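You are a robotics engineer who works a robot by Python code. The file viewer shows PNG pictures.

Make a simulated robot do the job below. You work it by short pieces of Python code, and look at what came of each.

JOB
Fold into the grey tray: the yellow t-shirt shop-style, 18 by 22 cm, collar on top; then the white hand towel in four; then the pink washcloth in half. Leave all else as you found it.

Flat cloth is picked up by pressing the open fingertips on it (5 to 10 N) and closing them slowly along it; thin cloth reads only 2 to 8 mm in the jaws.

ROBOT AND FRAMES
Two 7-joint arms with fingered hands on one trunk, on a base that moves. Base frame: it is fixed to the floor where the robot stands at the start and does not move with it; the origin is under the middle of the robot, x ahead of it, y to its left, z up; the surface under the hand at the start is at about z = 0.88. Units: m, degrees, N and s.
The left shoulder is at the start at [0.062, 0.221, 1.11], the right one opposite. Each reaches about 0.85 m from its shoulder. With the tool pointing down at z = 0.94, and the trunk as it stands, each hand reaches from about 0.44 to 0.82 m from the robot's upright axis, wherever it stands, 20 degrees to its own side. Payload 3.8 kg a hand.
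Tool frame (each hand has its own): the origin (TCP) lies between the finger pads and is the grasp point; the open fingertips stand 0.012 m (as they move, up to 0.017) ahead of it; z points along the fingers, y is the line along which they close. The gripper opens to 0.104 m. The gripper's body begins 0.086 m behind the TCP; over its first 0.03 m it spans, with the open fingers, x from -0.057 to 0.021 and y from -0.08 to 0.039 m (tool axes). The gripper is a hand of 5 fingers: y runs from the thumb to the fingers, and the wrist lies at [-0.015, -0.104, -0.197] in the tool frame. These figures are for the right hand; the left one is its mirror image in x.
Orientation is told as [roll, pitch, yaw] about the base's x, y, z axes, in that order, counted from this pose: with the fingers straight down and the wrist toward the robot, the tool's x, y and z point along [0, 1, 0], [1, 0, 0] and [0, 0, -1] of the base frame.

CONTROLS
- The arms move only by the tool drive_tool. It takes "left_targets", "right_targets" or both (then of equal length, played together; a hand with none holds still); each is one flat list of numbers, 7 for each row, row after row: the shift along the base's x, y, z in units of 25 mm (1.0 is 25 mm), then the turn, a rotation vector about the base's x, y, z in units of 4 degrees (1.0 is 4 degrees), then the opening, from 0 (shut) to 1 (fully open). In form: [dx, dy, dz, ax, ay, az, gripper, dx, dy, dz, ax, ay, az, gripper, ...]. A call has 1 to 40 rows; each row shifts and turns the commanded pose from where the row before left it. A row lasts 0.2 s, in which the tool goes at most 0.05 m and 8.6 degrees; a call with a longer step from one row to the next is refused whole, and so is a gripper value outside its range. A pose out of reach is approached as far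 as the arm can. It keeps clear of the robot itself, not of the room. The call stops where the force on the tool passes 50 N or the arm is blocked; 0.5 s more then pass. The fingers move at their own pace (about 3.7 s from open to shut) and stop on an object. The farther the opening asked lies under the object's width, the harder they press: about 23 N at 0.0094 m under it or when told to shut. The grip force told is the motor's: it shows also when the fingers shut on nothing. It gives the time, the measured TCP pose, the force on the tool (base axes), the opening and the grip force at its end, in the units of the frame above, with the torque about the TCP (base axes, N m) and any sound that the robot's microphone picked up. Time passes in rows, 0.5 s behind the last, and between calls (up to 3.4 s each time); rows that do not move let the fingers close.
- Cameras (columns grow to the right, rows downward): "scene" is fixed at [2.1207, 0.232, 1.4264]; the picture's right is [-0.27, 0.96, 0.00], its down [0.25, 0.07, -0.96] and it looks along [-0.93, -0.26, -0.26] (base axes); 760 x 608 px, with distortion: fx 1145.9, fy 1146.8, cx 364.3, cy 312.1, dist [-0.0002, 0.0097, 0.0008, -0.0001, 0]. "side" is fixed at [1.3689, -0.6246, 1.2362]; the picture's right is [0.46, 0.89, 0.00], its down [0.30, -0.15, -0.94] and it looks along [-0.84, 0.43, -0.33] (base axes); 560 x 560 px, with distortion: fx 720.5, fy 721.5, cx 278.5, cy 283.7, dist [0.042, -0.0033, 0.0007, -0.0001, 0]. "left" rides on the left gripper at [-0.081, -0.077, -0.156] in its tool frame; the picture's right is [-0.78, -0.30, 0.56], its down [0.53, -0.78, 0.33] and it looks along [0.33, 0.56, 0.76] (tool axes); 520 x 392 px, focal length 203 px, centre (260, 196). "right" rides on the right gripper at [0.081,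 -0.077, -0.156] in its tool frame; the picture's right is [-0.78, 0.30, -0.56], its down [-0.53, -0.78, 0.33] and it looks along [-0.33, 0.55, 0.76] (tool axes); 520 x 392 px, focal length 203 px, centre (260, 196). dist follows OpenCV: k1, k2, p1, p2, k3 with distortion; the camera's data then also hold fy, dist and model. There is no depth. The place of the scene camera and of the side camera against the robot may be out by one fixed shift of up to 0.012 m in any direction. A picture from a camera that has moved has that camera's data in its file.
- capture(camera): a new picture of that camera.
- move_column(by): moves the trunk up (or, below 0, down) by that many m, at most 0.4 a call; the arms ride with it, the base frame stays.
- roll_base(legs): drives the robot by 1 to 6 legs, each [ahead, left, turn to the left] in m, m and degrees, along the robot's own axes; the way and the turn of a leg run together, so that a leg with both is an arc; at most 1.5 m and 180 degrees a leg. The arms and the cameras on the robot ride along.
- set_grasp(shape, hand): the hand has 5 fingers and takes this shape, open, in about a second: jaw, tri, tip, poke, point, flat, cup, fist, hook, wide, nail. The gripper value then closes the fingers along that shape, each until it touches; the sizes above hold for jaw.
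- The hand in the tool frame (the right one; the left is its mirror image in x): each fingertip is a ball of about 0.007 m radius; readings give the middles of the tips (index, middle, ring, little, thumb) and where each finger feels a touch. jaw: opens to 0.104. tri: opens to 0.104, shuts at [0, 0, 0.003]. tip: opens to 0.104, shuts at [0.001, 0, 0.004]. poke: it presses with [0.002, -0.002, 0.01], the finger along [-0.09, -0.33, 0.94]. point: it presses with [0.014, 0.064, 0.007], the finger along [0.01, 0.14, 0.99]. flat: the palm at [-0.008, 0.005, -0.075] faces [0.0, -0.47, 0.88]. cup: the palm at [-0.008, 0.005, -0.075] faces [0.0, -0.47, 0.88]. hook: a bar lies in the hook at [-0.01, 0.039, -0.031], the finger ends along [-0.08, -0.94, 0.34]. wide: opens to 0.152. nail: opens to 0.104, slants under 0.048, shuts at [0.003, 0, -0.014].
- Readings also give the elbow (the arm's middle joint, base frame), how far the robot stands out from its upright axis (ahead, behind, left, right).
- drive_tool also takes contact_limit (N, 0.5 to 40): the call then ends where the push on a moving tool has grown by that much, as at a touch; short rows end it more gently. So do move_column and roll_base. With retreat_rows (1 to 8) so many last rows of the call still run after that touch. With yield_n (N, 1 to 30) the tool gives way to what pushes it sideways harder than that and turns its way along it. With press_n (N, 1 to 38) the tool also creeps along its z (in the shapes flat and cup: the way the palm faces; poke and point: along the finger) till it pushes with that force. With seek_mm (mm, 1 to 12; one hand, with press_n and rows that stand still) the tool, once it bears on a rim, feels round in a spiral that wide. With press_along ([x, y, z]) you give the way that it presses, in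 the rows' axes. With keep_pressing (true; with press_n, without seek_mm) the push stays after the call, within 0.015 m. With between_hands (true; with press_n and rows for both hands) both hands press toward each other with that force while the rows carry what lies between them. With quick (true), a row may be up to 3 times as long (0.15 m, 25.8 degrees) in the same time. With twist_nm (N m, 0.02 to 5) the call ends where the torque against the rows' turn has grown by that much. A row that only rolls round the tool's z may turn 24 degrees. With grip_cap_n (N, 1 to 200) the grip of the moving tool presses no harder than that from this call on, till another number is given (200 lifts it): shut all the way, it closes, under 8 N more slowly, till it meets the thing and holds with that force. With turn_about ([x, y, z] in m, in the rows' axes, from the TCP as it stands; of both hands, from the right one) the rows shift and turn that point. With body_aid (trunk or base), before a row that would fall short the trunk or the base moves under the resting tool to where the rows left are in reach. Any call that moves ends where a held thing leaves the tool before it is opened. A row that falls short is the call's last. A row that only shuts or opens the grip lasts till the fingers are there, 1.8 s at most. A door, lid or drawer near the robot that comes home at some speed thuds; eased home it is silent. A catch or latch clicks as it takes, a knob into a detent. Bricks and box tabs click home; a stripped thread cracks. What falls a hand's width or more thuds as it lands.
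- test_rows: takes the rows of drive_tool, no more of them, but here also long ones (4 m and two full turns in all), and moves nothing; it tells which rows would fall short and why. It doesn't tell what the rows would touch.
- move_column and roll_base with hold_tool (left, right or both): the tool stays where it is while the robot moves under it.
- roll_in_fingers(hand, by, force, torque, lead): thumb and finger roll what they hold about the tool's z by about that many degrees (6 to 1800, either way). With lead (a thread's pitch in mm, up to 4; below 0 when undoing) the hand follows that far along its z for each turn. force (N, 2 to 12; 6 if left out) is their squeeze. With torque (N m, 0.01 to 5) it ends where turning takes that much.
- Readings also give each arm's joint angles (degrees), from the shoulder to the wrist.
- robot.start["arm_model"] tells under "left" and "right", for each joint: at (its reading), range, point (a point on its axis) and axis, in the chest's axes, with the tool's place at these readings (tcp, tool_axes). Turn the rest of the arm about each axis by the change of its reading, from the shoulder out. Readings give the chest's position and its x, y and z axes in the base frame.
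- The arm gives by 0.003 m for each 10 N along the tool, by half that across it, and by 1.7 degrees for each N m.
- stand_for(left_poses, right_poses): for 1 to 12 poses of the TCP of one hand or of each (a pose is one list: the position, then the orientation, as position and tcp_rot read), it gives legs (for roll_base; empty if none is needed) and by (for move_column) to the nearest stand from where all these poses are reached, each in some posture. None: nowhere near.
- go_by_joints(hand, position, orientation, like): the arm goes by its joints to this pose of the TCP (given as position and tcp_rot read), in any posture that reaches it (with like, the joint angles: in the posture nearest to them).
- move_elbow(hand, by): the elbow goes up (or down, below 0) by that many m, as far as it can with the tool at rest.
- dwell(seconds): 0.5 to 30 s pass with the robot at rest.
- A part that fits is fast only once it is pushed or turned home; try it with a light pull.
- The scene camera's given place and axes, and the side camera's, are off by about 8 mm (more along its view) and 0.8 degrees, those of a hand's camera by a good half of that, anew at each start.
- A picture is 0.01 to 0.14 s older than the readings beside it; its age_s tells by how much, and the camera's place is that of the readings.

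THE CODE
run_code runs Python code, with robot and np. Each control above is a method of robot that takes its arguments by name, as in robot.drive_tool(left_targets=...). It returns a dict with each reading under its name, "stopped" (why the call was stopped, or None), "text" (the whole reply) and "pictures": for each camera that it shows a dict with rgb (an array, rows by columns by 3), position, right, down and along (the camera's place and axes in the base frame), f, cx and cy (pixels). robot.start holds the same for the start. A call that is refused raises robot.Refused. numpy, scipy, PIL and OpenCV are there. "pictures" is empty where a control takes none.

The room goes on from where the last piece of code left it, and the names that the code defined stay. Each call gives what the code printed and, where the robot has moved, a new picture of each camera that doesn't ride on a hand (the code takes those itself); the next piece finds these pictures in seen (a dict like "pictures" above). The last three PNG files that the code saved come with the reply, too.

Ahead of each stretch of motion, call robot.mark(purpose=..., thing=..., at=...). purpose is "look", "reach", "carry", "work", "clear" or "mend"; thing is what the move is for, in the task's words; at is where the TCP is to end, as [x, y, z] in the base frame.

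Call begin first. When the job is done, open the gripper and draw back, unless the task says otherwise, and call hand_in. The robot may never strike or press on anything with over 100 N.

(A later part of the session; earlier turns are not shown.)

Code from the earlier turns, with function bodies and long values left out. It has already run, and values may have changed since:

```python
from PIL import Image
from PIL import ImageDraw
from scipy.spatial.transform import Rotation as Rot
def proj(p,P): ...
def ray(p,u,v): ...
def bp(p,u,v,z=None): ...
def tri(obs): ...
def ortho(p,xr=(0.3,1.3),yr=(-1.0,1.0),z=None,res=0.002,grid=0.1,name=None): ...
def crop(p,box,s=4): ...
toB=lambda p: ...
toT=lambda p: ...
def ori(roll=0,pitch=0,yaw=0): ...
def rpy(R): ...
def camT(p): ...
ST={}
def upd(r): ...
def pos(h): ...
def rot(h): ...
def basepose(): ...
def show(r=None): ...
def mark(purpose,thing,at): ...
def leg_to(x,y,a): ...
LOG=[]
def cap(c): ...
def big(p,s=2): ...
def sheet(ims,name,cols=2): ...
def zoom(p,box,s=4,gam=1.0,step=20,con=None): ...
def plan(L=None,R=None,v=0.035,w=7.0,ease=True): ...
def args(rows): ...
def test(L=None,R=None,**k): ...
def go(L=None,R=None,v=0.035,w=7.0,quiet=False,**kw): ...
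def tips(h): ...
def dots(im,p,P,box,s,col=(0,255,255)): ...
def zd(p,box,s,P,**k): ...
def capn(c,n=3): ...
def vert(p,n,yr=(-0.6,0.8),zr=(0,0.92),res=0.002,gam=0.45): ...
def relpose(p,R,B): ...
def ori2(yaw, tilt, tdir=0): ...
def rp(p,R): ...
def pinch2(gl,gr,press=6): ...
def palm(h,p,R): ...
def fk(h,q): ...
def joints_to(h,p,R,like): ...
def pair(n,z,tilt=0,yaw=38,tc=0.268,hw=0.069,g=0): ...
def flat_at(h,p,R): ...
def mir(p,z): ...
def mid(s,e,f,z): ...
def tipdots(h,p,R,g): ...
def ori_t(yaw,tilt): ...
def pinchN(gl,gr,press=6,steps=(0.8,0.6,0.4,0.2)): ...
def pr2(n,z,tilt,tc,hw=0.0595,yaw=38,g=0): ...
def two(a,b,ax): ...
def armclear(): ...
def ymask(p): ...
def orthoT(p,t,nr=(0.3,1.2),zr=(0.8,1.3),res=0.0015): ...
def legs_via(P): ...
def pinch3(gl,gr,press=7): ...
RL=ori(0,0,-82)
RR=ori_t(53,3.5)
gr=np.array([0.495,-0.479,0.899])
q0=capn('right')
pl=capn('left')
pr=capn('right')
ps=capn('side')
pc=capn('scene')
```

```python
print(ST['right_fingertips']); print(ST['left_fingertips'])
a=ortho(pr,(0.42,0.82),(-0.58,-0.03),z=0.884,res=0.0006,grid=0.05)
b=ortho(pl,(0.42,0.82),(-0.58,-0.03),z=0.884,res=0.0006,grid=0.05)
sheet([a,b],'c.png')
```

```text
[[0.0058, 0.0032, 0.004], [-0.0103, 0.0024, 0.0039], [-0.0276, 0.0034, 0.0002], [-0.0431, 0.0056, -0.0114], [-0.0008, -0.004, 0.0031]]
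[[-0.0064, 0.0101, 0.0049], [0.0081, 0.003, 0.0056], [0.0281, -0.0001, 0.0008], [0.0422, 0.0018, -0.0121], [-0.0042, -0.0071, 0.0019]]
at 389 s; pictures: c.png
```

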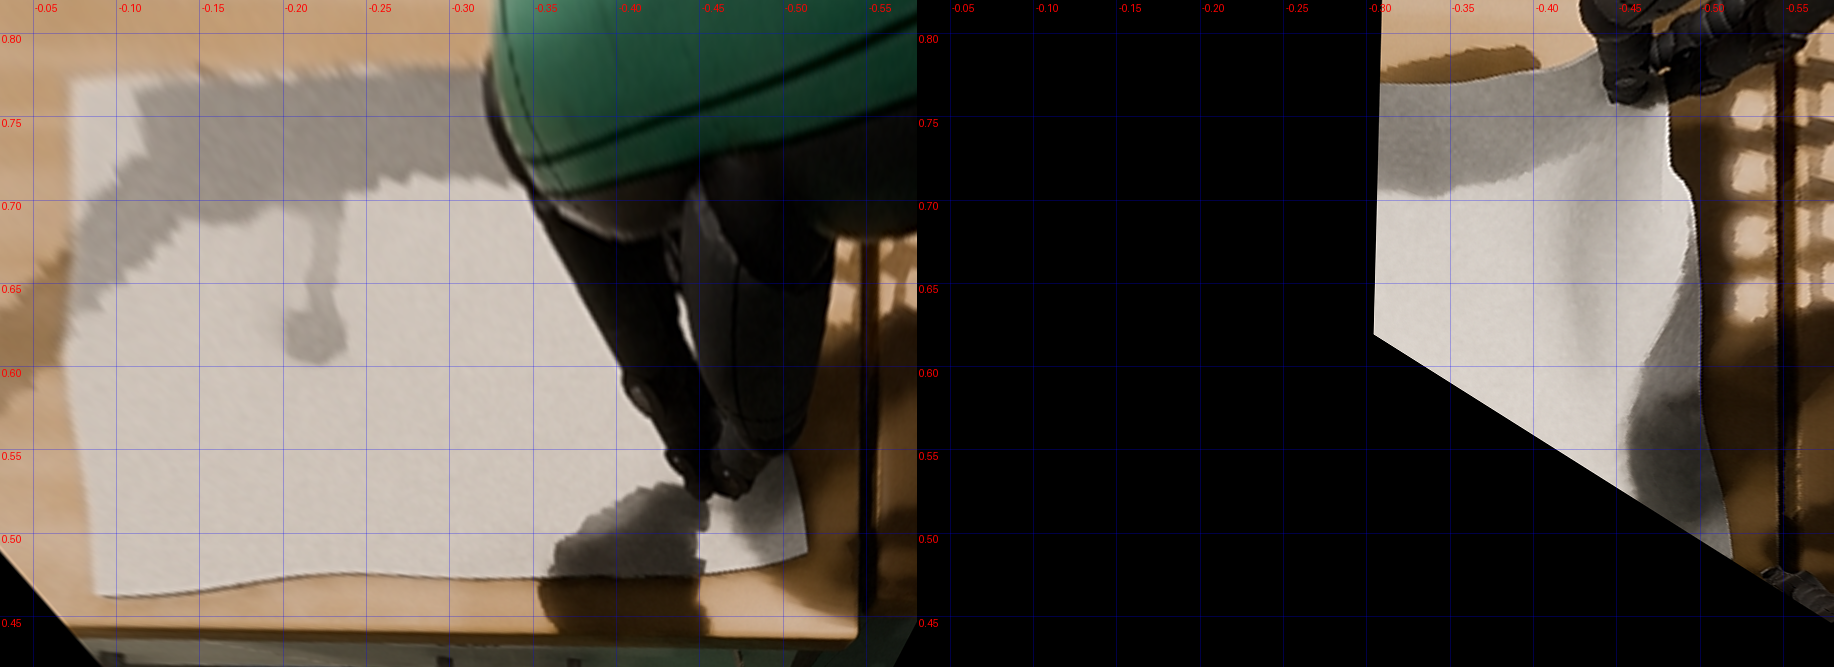

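```python
RR=ori_t(55,1.8)
yv=np.array([np.cos(np.radians(55)),np.sin(np.radians(55)),0])
P0=np.array([0.497,-0.499,0.912])+0.036*yv
mark('mend','white hand towel',(P0[0],P0[1],0.90))
r=go(R=[((0.507,-0.468,0.935),RR,0.55,5),(P0,RR,0.55,6)])
pr=capn('right')
print(tips('right').round(4)); print([l for l in r['text'].split('\n') if 'finger' in l or 'touch' in l])
a=ortho(pr,(0.44,0.62),(-0.56,-0.36),z=0.884,res=0.0003,grid=0.02)
d=ImageDraw.Draw(a)
for q in tips('right')[[0,1,2,4]]:
    x=(-0.36-q[1])/0.0003;y=(0.62-q[0])/0.0003; d.ellipse([x-8,y-8,x+8,y+8],outline=(255,0,255))
sheet([a,zoom(pr,(180,160,360,340),s=3.5,gam=0.6)],'c.png')
```

```text
t 391.4 stopped None base [  0.085  -0.327 -14.4  ] chest [ 0.108 -0.333  1.119]
left [ 0.7382 -0.4375  0.9497] [  0.    0.2 -82.3] F [-0.   0.1 -0.1] w 0.0007 g 23.1 q [104.4, 23.6, -90.9, 56.0, 115.4, -63.2, -40.2] elb [ 0.49 -0.11  1.13]
right [ 0.518  -0.4699  0.912 ] [ 0.1 -1.5 54.9] F [0.2 0.1 0.3] w 0.0567 g 0.0 q [75.8, 46.3, -63.8, 116.6, 81.3, -65.9, -4.8] elb [ 0.24 -0.8   1.03]
["right joints allow a turn about the tool's z of: [160.0, -170.0]", 'stops so far: 1']
[[ 0.5341 -0.4368  0.9091]
 [ 0.548  -0.4464  0.9087]
 [ 0.5613 -0.4564  0.9128]
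 [ 0.5747 -0.4641  0.9245]
 [ 0.4977 -0.4995  0.9087]]
['left_fingertips: [[-0.0064, 0.0101, 0.0049], [0.0081, 0.003, 0.0056], [0.0281, -0.0001, 0.0008], [0.0422, 0.0018, -0.0121], [-0.0042, -0.0071, 0.0019]]', 'right_fingertips: [[0.0059, 0.0362, 0.0039], [-0.011, 0.0363, 0.0042], [-0.0277, 0.0359, 0.0001], [-0.043, 0.0376, -0.0116], [-0.0004, -0.036, 0.0024]]']
at 391 s; pictures: scene, side, c.png
```

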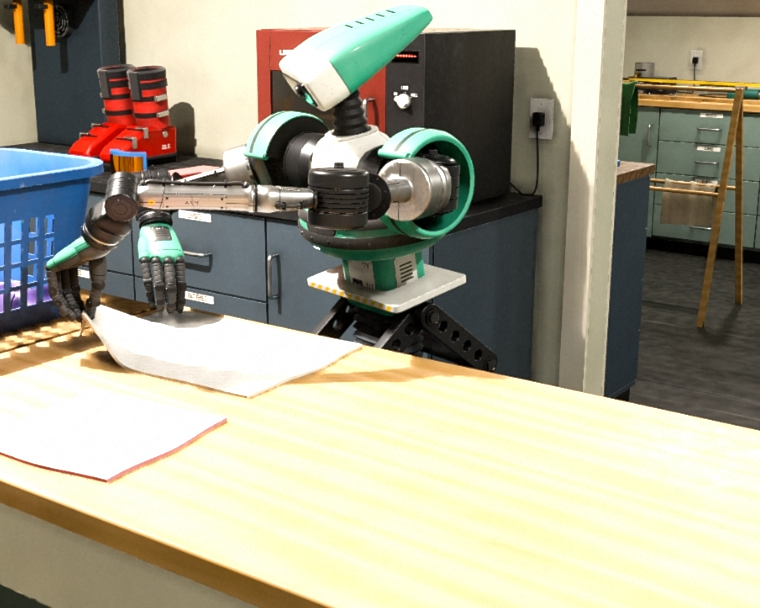

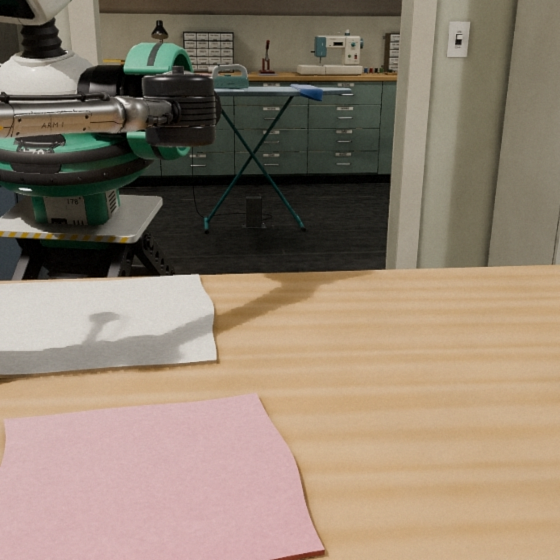

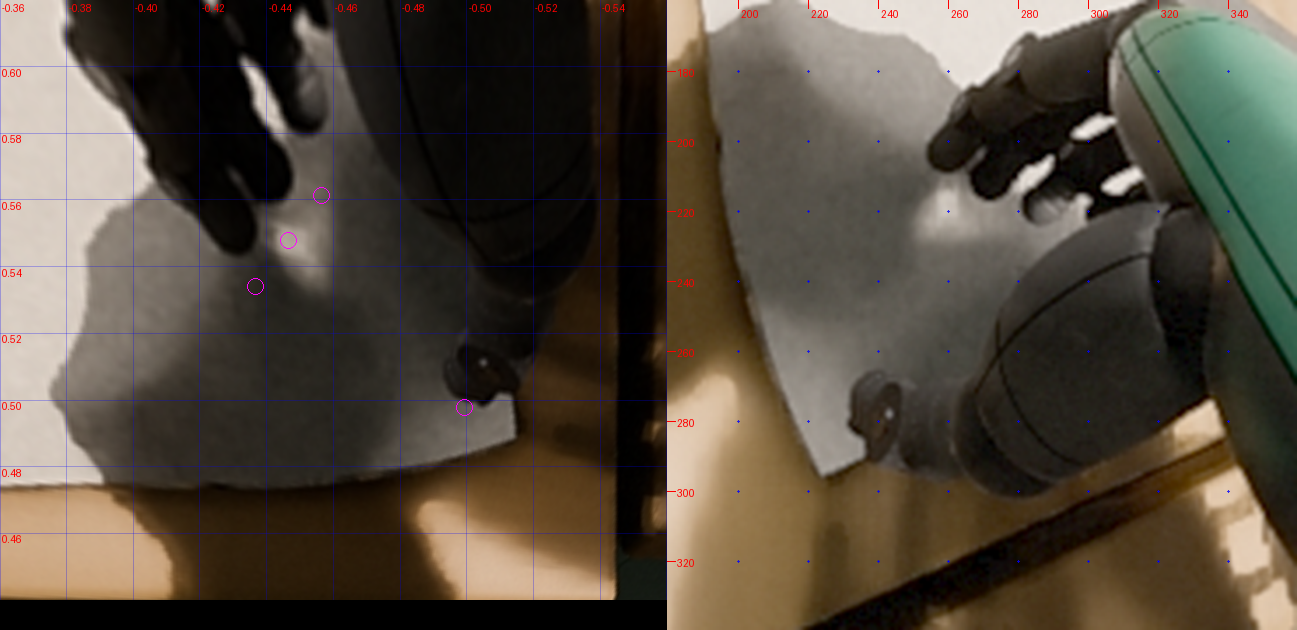

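```python
r=go(R=[((P0[0],P0[1],0.897),RR,0.55,3)],quiet=True)
r=go(R=[(None,None,0.55,4)],press_n=8)
print(r['text'])
```

```text
["right joints allow a turn about the tool's z of: [160.0, -170.0]", 'stops so far: 1']
t 393.6 stopped None base [  0.085  -0.327 -14.4  ] chest [ 0.108 -0.333  1.119]
left [ 0.7375 -0.4374  0.951 ] [  0.    0.2 -82.3] F [-0.  -0.4  0.2] w 0.0007 g 23.2 q [104.5, 23.6, -90.9, 56.1, 115.4, -63.2, -40.2] elb [ 0.49 -0.11  1.13]
right [ 0.5178 -0.469   0.8968] [-0.2 -1.7 54.9] F [0.2 0.1 7. ] w 0.0577 g 0.0 q [74.0, 46.5, -64.6, 116.7, 79.5, -64.1, -5.3] elb [ 0.24 -0.8   1.03]
['left_mean force: [-0.05, -0.07, 0.23]', 'right_mean force: [0.04, -0.07, 6.05]', "right joints allow a turn about the tool's z of: [160.0, -170.0]", 'stops so far: 1']
t: 393.6
left_position: [0.5365, -0.6689, 0.951]
left_tcp_rot: [0.0, 0.2, -102.9]
left_contact_force: [-0.2, -0.4, 0.2]
left_mean force: [-0.05, -0.07, 0.23]
left_torque: [0.08, -0.03, 0.0]
left_width: 0.0007
left_grasp_force: 23.2
left_shape: jaw
left_fingertips: [[-0.0064, 0.0101, 0.0049], [0.0081, 0.003, 0.0056], [0.0281, -0.0001, 0.0008], [0.0422, 0.0018, -0.0121], [-0.0042, -0.0071, 0.0019]]
left_joint angles: [104.5, 23.6, -90.9, 56.1, 115.4, -63.2, -40.2]
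left_elbow: [0.423, -0.279, 1.1319]
right_position: [0.3197, -0.6212, 0.8968]
right_tcp_rot: [-0.2, -1.7, 34.3]
right_contact_force: [0.2, 0.0, 7.0]
right_mean force: [0.04, -0.07, 6.05]
right_torque: [-0.18, 0.16, -0.01]
right_width: 0.0577
right_grasp_force: 0.0
right_shape: jaw
right_fingertips: [[0.0059, 0.0362, 0.0039], [-0.011, 0.0363, 0.0042], [-0.0277, 0.0359, 0.0001], [-0.043, 0.0376, -0.0116], [0.0001, -0.0371, 0.0032]]
right_joint angles: [74.0, 46.5, -64.6, 116.7, 79.5, -64.1, -5.3]
right_elbow: [-0.0569, -0.8281, 1.026]
right joints allow a turn about the tool's z of: [160.0, -170.0]
trunk travel left (down, up): [-0.194, 0.263]
robot x, y, heading: [-0.0358, -0.336, -35.0]
stands out: [0.72, 0.36, 0.38, 0.48]
chest position: [-0.0162, -0.3496, 1.1191]
chest axes: [[0.8034, -0.5676, -0.1802], [0.577, 0.8168, -0.0001], [0.1472, -0.1039, 0.9836]]
stops so far: 1
at 394 s; pictures: scene, side
```

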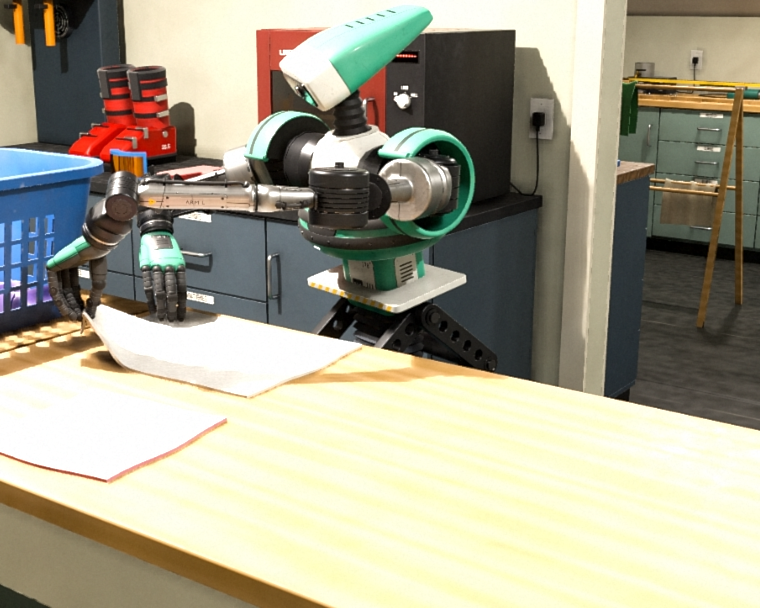

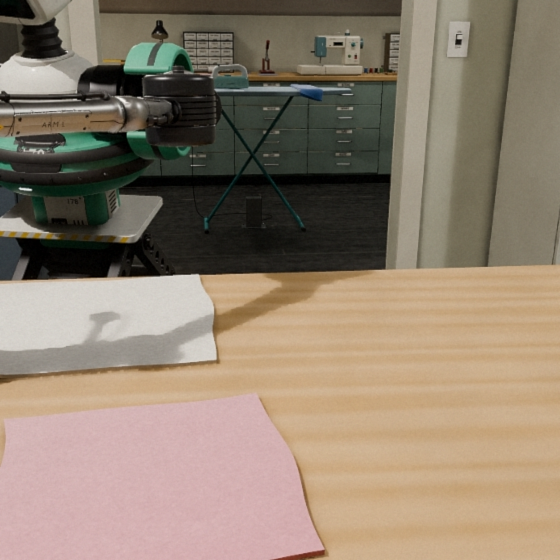

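```python
def cop(h):
    F=toT(ST[h+'_contact_force']);T=toT(ST[h+'_torque']); r_=np.array([-T[1]/F[2],T[0]/F[2],0]); return (rot(h).T@r_)[:2].round(4),round(F[2],1)
print(cop('right'))
ax=np.array([np.sin(np.radians(55)),-np.cos(np.radians(55)),0])
Rn=Rot.from_rotvec(ax*np.radians(-1.1)).as_matrix()@rot('right')
r=go(R=[(None,Rn,0.55,1),(None,None,0.55,3)],press_n=8)
print(cop('right'),ST['right_fingertips']); print(tips('right').round(4))
```

```text
(array([-0.0084, -0.0334]), np.float64(7.0))
t 394.6 stopped None base [  0.085  -0.327 -14.4  ] chest [ 0.108 -0.333  1.119]
left [ 0.7373 -0.4373  0.9508] [  0.    0.2 -82.3] F [-0.2 -0.2  0.2] w 0.0007 g 23.0 q [104.4, 23.7, -90.9, 56.2, 115.4, -63.2, -40.1] elb [ 0.49 -0.11  1.13]
right [ 0.5183 -0.4687  0.896 ] [-0.3 -0.8 55. ] F [-0.  -0.2  8.7] w 0.0577 g 0.2 q [74.5, 45.9, -64.9, 116.3, 79.2, -65.1, -5.1] elb [ 0.24 -0.79  1.03]
['left_mean force: [-0.18, -0.19, 0.22]', 'right_mean force: [0.17, -0.2, 7.21]', "right joints allow a turn about the tool's z of: [160.0, -170.0]", 'stops so far: 1']
(array([-0.0055, -0.0205]), np.float64(8.7)) [[0.0062, 0.0345, 0.0044], [-0.0109, 0.0353, 0.0045], [-0.0277, 0.0359, 0.0001], [-0.043, 0.0376, -0.0116], [0.0001, -0.0371, 0.0032]]
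[[ 0.533  -0.4369  0.892 ]
 [ 0.5475 -0.446   0.8921]
 [ 0.5615 -0.4552  0.8965]
 [ 0.5749 -0.4627  0.9083]
 [ 0.4969 -0.499   0.8923]]
at 395 s; pictures: scene, side
```

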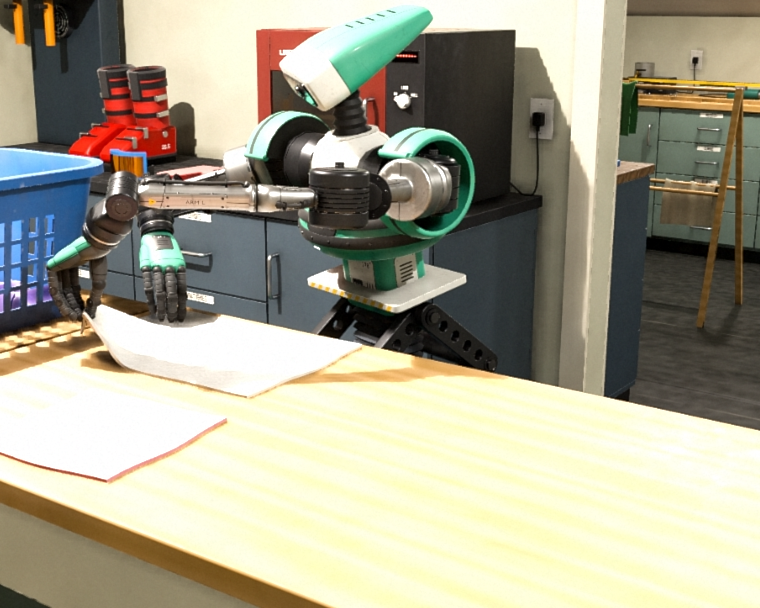

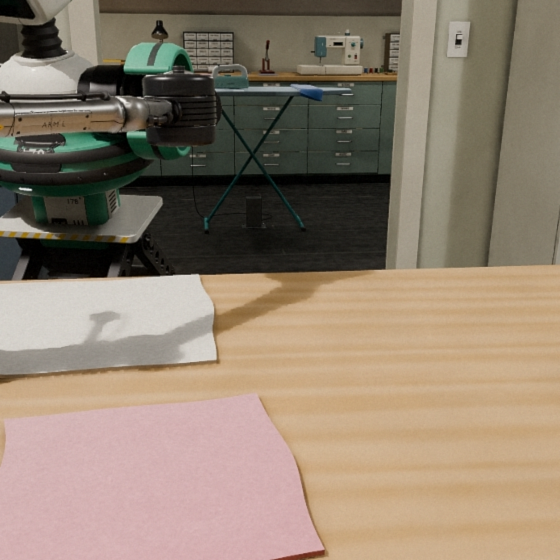

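```python
p=pos('right')
W=[(p+yv*0.0025*(k+1),None,0.0,1) for k in range(10)]+[(None,None,0.0,3)]
r=go(R=W,press_n=8)
print(cop('right'),ST['right_fingertips']); print(tips('right').round(4))
pr=capn('right');pl=capn('left')
sheet([zoom(pr,(140,130,380,340),s=3.2,gam=0.6),Image.fromarray(pl['rgb']).resize((780,588))],'c.png')
```

```text
t 397.8 stopped None base [  0.085  -0.327 -14.4  ] chest [ 0.108 -0.333  1.119]
left [ 0.7373 -0.437   0.951 ] [  0.    0.2 -82.3] F [-0.3 -0.2  0.1] w 0.0007 g 22.9 q [104.5, 23.7, -90.9, 56.3, 115.4, -63.2, -40.1] elb [ 0.49 -0.11  1.13]
right [ 0.5317 -0.4471  0.8953] [-0.2 -0.9 55. ] F [-0.6  0.4  5.5] w 0.0 g 23.0 q [75.4, 40.9, -66.0, 113.1, 77.2, -65.5, -3.5] elb [ 0.26 -0.78  1.02]
['left_mean force: [-0.37, -0.16, 0.13]', 'right_mean force: [-0.23, 0.03, 6.73]', "right joints allow a turn about the tool's z of: [160.0, -170.0]", 'stops so far: 1']
(array([-0.0015, -0.001 ]), np.float64(5.5)) [[0.0046, -0.0035, 0.0019], [-0.0126, -0.0001, 0.0031], [-0.0264, -0.0006, -0.0002], [-0.0426, 0.0011, -0.0132], [-0.0033, -0.0017, -0.0007]]
[[ 0.526  -0.4473  0.8933]
 [ 0.542  -0.4544  0.8922]
 [ 0.553  -0.4627  0.8956]
 [ 0.5671 -0.4708  0.9087]
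 [ 0.5334 -0.4504  0.896 ]]
at 398 s; pictures: scene, side, c.png
```

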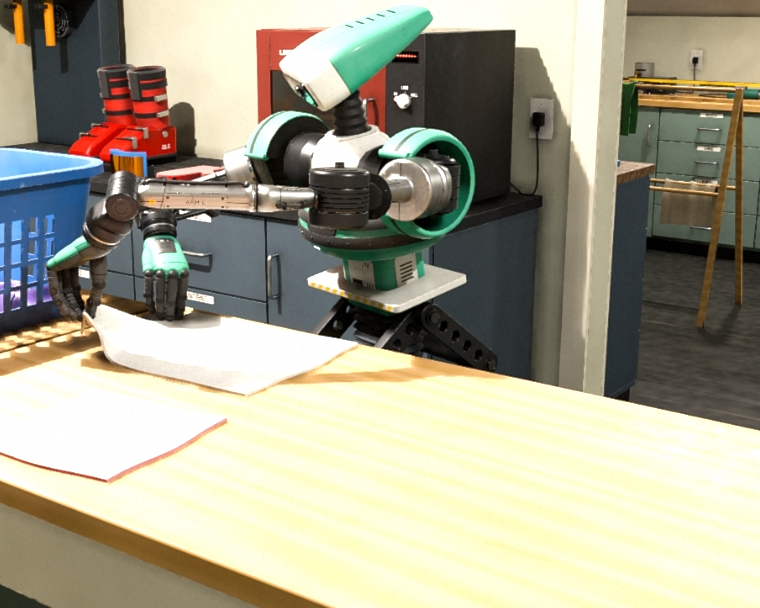

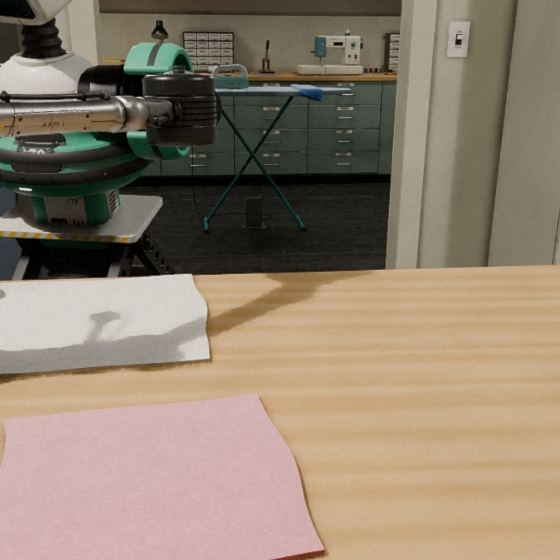

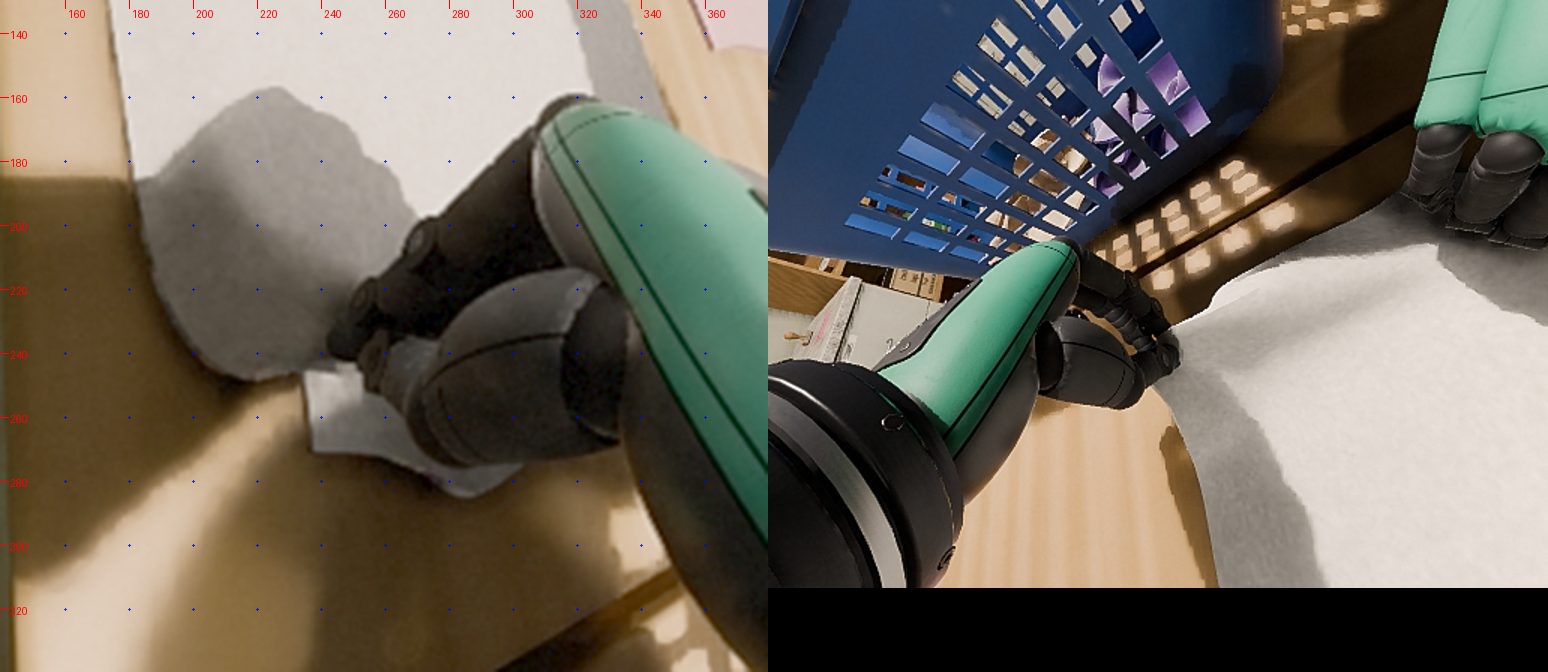

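```python
pr=capn('right',6);pl=capn('left',6);pc=capn('scene',4)
sheet([zoom(pr,(200,200,320,300),s=7,gam=0.5,step=10),zoom(pl,(400,90,520,190),s=7,gam=0.5,step=10),zoom(pc,(60,260,240,380),s=5,gam=1.5)],'c.png')
for q in tips('right'): print(proj(pr,q).round(1),proj(pl,q).round(1))
```

```text
[251.1 236. ] [528.3 136.4]
[265.6 241.6] [493.2 141.8]
[278.3 248.1] [469.9 139.6]
[300.  252.2] [445.9 133.4]
[259.9 237.8] [513.2 137. ]
at 398 s; pictures: c.png
```

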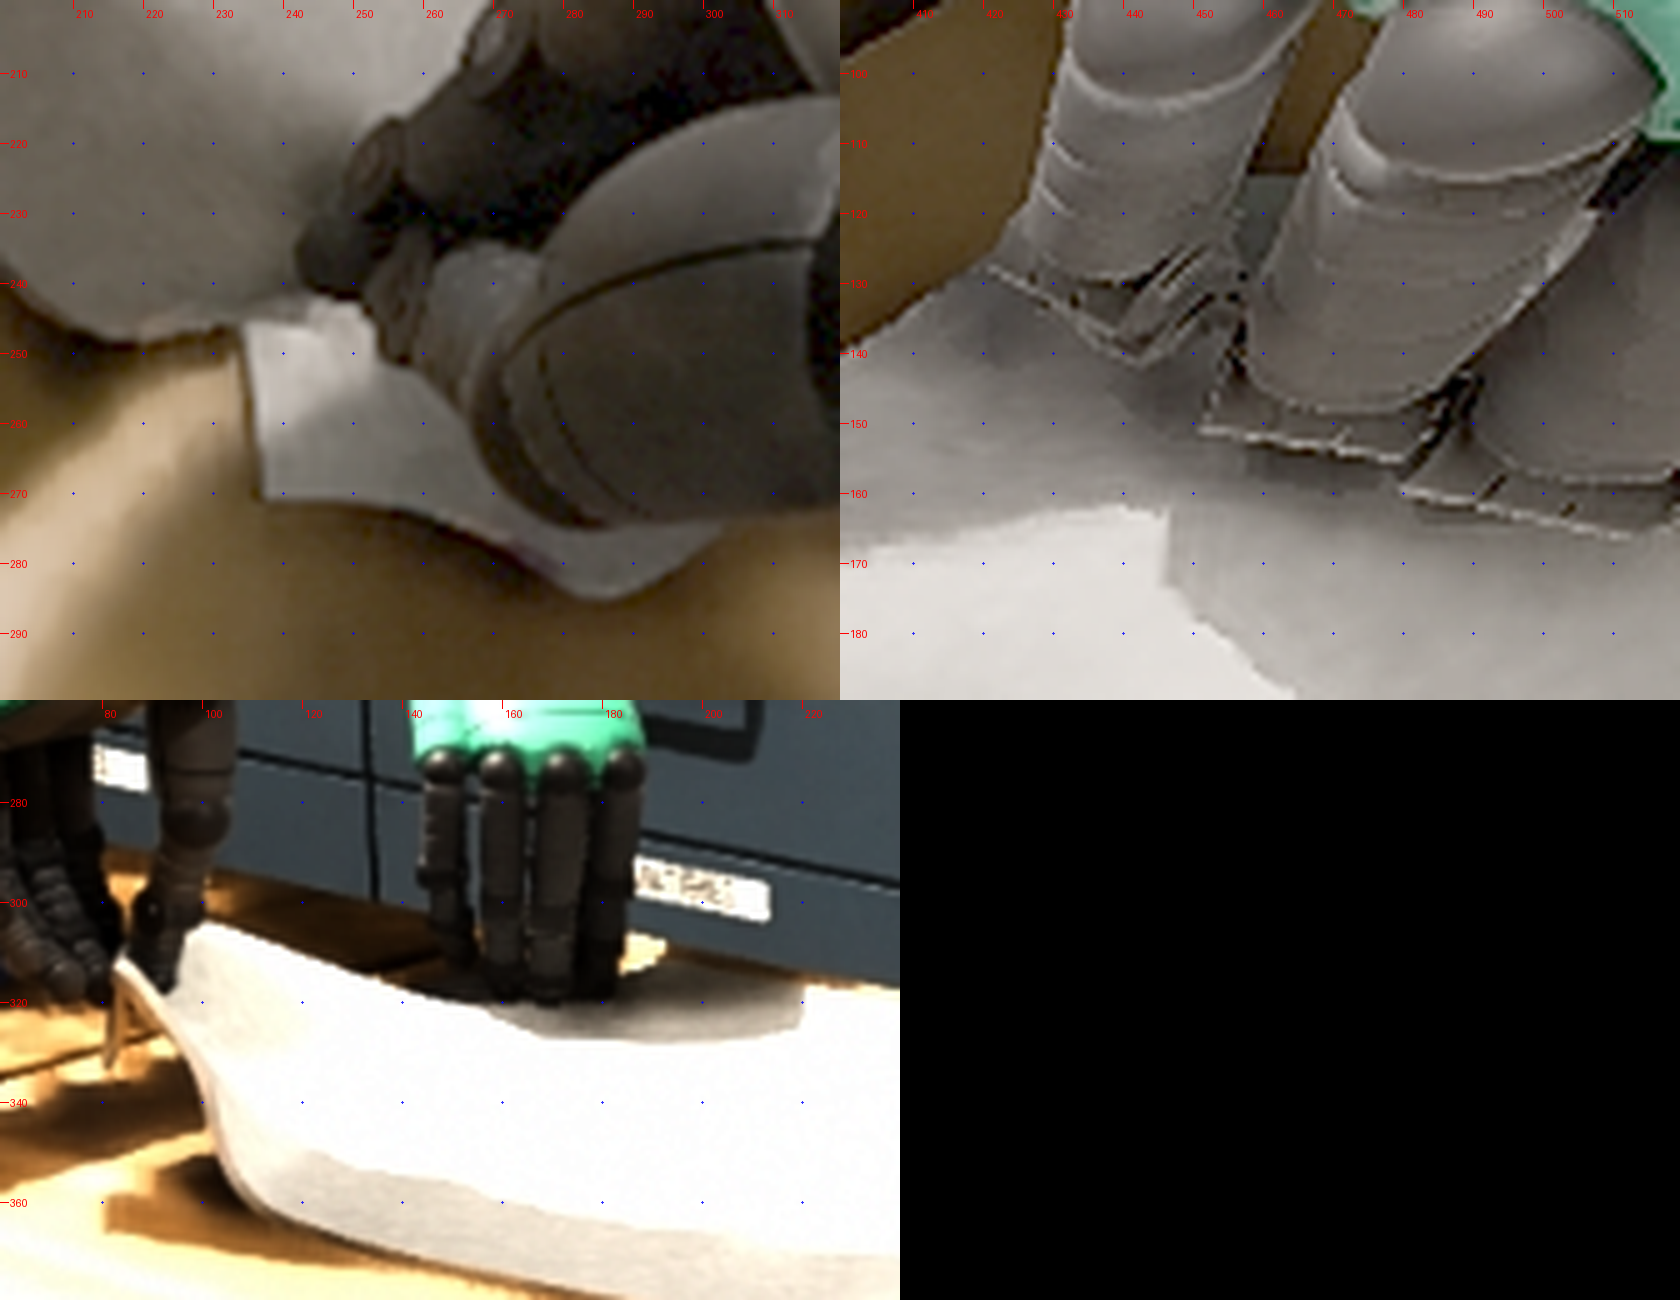

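```python
p=pos('right')
r=go(R=[((p[0]-0.005,p[1],0.925),None,0.0,4)])
print(ST['right_fingertips'])
pr=capn('right');pl=capn('left')
sheet([zoom(pr,(140,130,380,340),s=3.2,gam=0.6),ortho(pr,(0.43,0.63),(-0.56,-0.34),z=0.884,res=0.0003,grid=0.02)],'c.png')
```

```text
t 399.4 stopped None base [  0.085  -0.327 -14.4  ] chest [ 0.108 -0.333  1.119]
left [ 0.7378 -0.4374  0.9508] [  0.    0.2 -82.3] F [-0.1 -0.6  0.3] w 0.0007 g 23.2 q [104.5, 23.7, -90.9, 56.2, 115.4, -63.2, -40.1] elb [ 0.49 -0.11  1.13]
right [ 0.5267 -0.4486  0.9224] [-0.2 -0.9 55. ] F [ 0.1 -0.3  0.1] w 0.0 g 3.7 q [77.6, 41.2, -63.9, 114.4, 79.5, -68.4, -2.1] elb [ 0.26 -0.78  1.03]
["right joints allow a turn about the tool's z of: [190.0, -170.0]", 'stops so far: 1']
[[0.0091, -0.0013, 0.0019], [-0.0116, 0.0023, 0.003], [-0.0271, 0.0025, 0.0001], [-0.0429, 0.0046, -0.013], [-0.0005, 0.0006, -0.0013]]
at 399 s; pictures: scene, side, c.png
```

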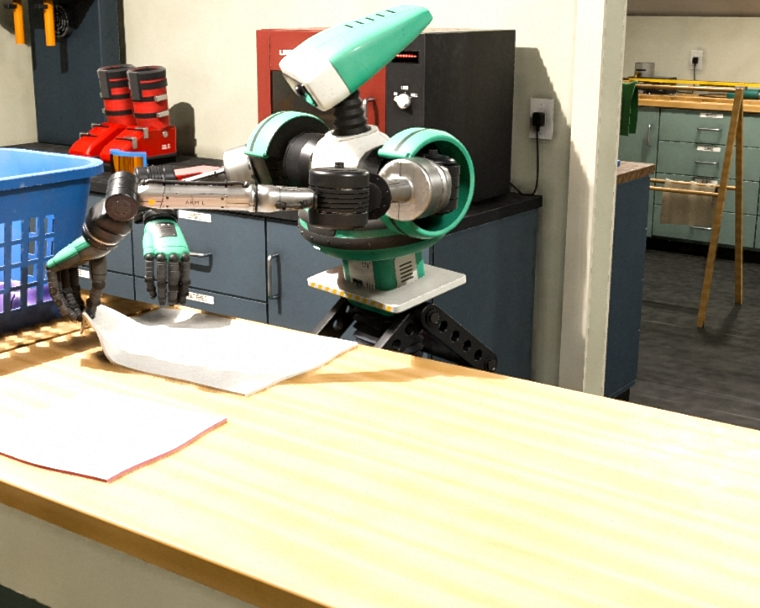

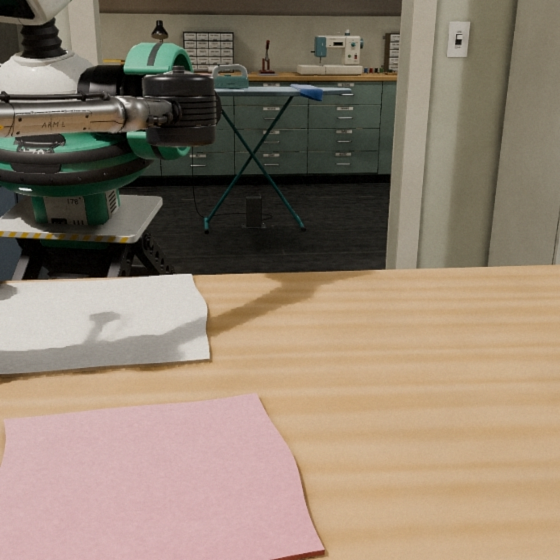

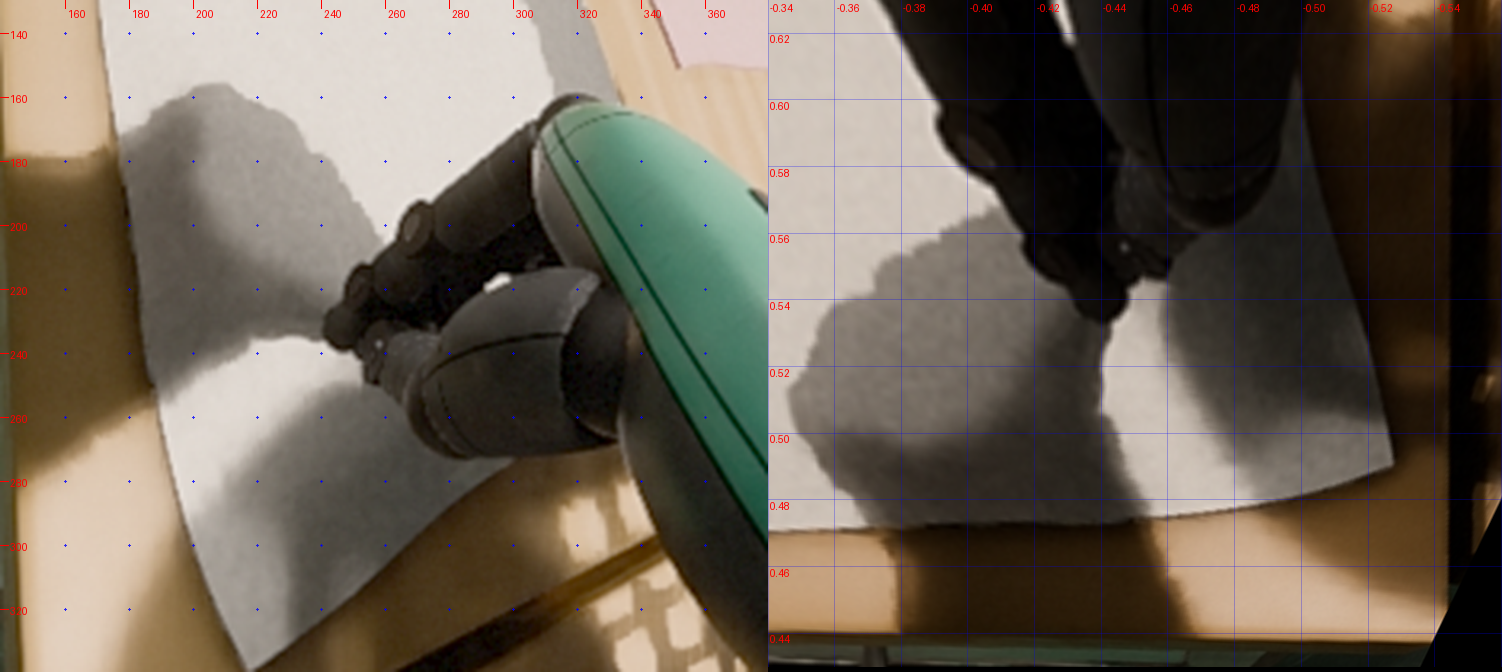

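```python
pp=[p_ for c_,p_ in LOG if c_=='right'][-2]
A=[bp(pp,u,v,0.887) for u,v in[(237,271),(234,246),(207,248),(285,285)]]
print(np.round(A,4),np.linalg.norm(A[0]-A[1]),np.linalg.norm(A[1]-A[2]),np.linalg.norm(A[0]-A[3]))
a=ortho(pl,(0.43,0.80),(-0.58,-0.34),z=0.884,res=0.0005,grid=0.02)
b=ortho(pr,(0.43,0.80),(-0.58,-0.03),z=0.884,res=0.0005,grid=0.05)
sheet([b,a],'c.png')
Rt=ori_t(14,0.6)
test(R=[((0.535,-0.495,0.925),Rt,0.8),((0.535,-0.495,0.896),Rt,0.8)])
```

```text
[[ 0.5088 -0.4742  0.887 ]
 [ 0.5101 -0.4531  0.887 ]
 [ 0.4851 -0.4511  0.887 ]
 [ 0.5581 -0.4977  0.887 ]] 0.021127008112927677 0.02511247336051315 0.05464425865041592
7 rows: every row is in reach
right fingertips at the last pose, as now bent (base frame): [[0.327, -0.642, 0.894], [0.328, -0.664, 0.893], [0.327, -0.679, 0.896], [0.327, -0.695, 0.909], [0.328, -0.653, 0.897]]
at 399 s; pictures: scene, side, c.png
```

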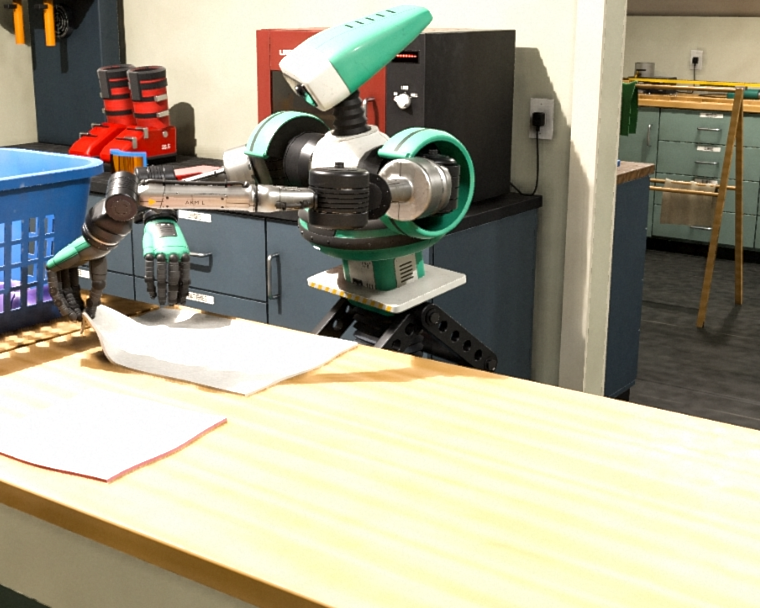

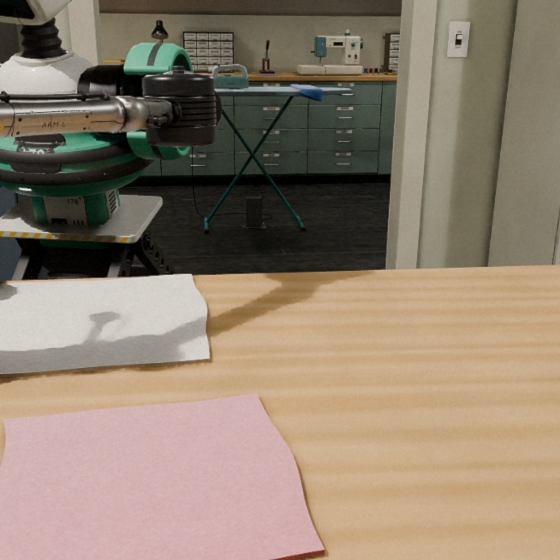

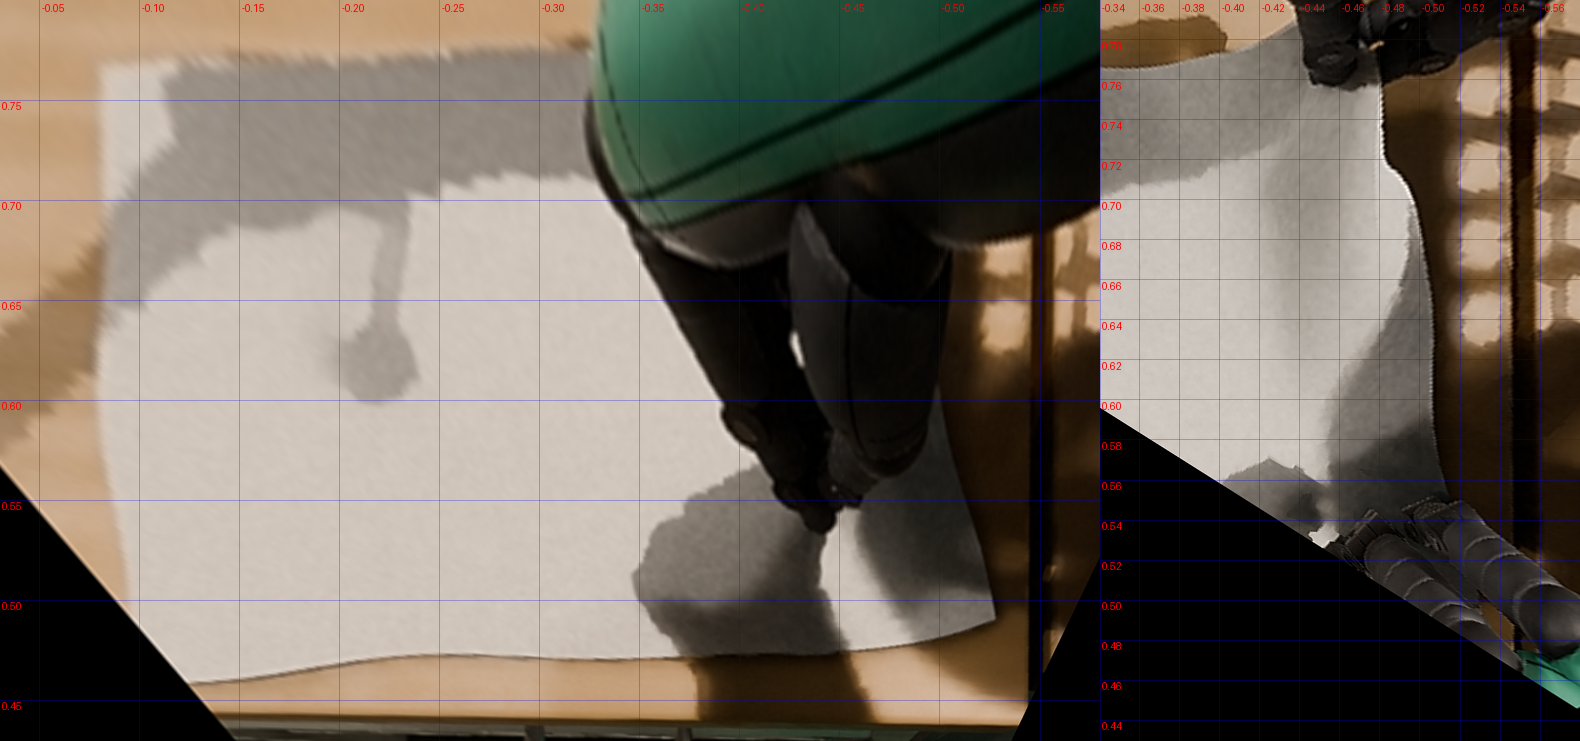

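```python
RR=ori_t(12,0.5); yv=np.array([np.cos(np.radians(12)),np.sin(np.radians(12)),0])
P0=np.array([0.533,-0.497,0.897])
mark('mend','white hand towel',P0)
r=go(R=[((0.531,-0.485,0.925),ori_t(25,0.5),0.55,8),((0.533,-0.497,0.912),RR,0.68,4),(P0,RR,0.68,3)],quiet=True)
r=go(R=[(None,None,0.68,4)],press_n=7)
print(cop('right'),ST['right_fingertips']); print(tips('right').round(4))
pr=capn('right')
sheet([zoom(pr,(160,130,400,360),s=3.0,gam=0.6),ortho(pr,(0.43,0.63),(-0.56,-0.34),z=0.884,res=0.0003,grid=0.02)],'c.png')
```

```text
["right joints allow a turn about the tool's z of: [150.0, -210.0]", 'stops so far: 1']
t 404.1 stopped None base [  0.085  -0.327 -14.4  ] chest [ 0.108 -0.333  1.119]
left [ 0.7372 -0.4373  0.9508] [  0.    0.2 -82.3] F [-0.2 -0.3  0.3] w 0.0007 g 22.7 q [104.5, 23.7, -90.9, 56.3, 115.4, -63.2, -40.1] elb [ 0.49 -0.11  1.13]
right [ 0.5342 -0.4972  0.8953] [ 0.2 -0.6 12.1] F [ 0.  -0.3  7.7] w 0.0707 g 0.2 q [74.6, 45.9, -67.1, 124.0, 50.3, -76.2, 46.6] elb [ 0.24 -0.79  1.02]
['left_mean force: [-0.5, -0.21, 0.23]', 'right_mean force: [-0.01, -0.12, 4.52]', "right joints allow a turn about the tool's z of: [150.0, -210.0]", 'stops so far: 1']
(array([-0.0028, -0.0101]), np.float64(7.7)) [[0.0065, 0.0433, 0.0037], [-0.0111, 0.0419, 0.0041], [-0.0283, 0.0428, 0.0002], [-0.0412, 0.0424, -0.0115], [0.0001, -0.0432, 0.0034]]
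[[ 0.5752 -0.4818  0.8921]
 [ 0.5775 -0.4993  0.8916]
 [ 0.582  -0.5159  0.8954]
 [ 0.5842 -0.5287  0.9071]
 [ 0.492  -0.5062  0.8914]]
at 404 s; pictures: scene, side, c.png
```

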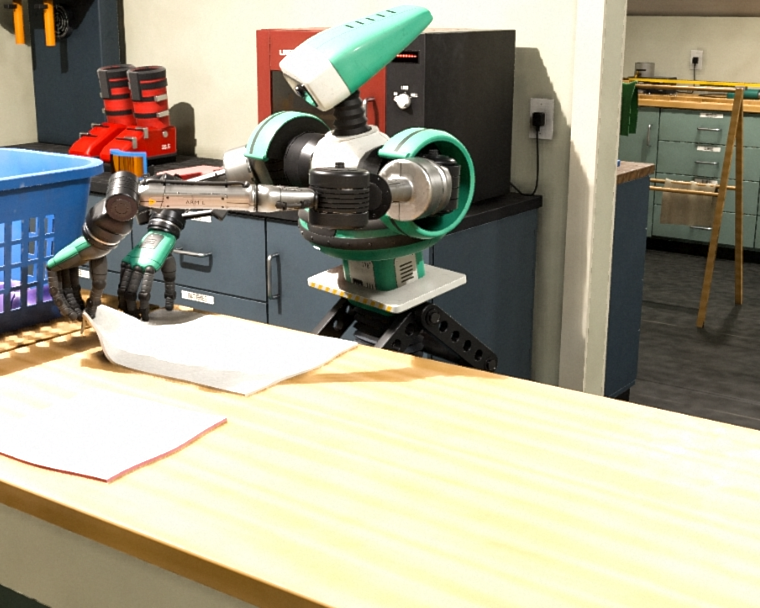

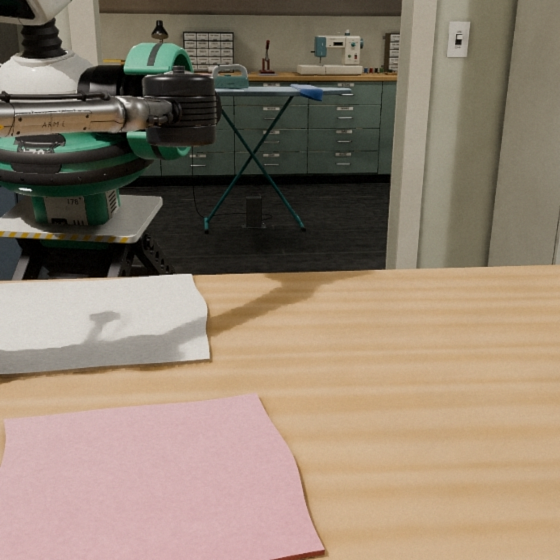

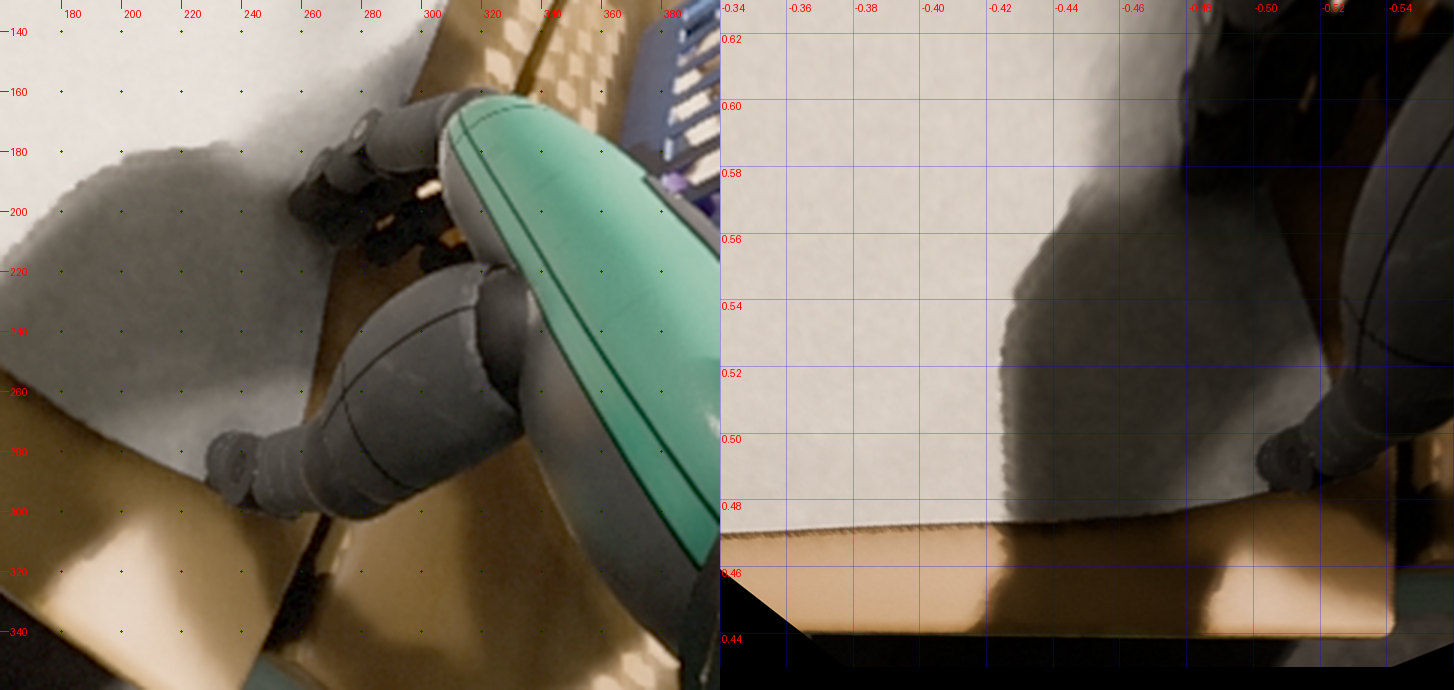

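```python
p=pos('right')
W=[(p+yv*0.0028*(k+1),None,0.25,1) for k in range(8)]+[(None,None,0.25,1)]
r=go(R=W,press_n=7)
print(cop('right'),ST['right_fingertips']); print(tips('right').round(4))
pr=capn('right');pl=capn('left')
sheet([zoom(pr,(160,130,400,360),s=3.0,gam=0.6),Image.fromarray(pl['rgb']).resize((780,588))],'c.png')
```

```text
t 406.5 stopped None base [  0.085  -0.327 -14.4  ] chest [ 0.108 -0.333  1.119]
left [ 0.7373 -0.4371  0.951 ] [  0.    0.2 -82.3] F [-0.5 -0.4 -0.2] w 0.0007 g 22.7 q [104.5, 23.7, -90.9, 56.3, 115.4, -63.2, -40.0] elb [ 0.49 -0.11  1.13]
right [ 0.5562 -0.4918  0.8948] [ 0.2 -0.7 12.1] F [0.5 0.1 7.7] w 0.0154 g 0.6 q [75.4, 42.4, -67.4, 119.1, 50.1, -75.8, 45.1] elb [ 0.26 -0.78  1.02]
["right joints allow a turn about the tool's z of: [130.0, -200.0]", 'stops so far: 1']
(array([-0.0009,  0.0028]), np.float64(7.7)) [[0.0064, 0.0116, 0.0034], [-0.0108, 0.0135, 0.0033], [-0.0279, 0.0086, -0.0001], [-0.043, 0.0106, -0.0123], [-0.0003, -0.0124, 0.0022]]
[[ 0.5663 -0.4831  0.8916]
 [ 0.5717 -0.4996  0.8916]
 [ 0.5705 -0.5173  0.8949]
 [ 0.5755 -0.5317  0.9071]
 [ 0.5442 -0.4947  0.8924]]
at 407 s; pictures: scene, side, c.png
```

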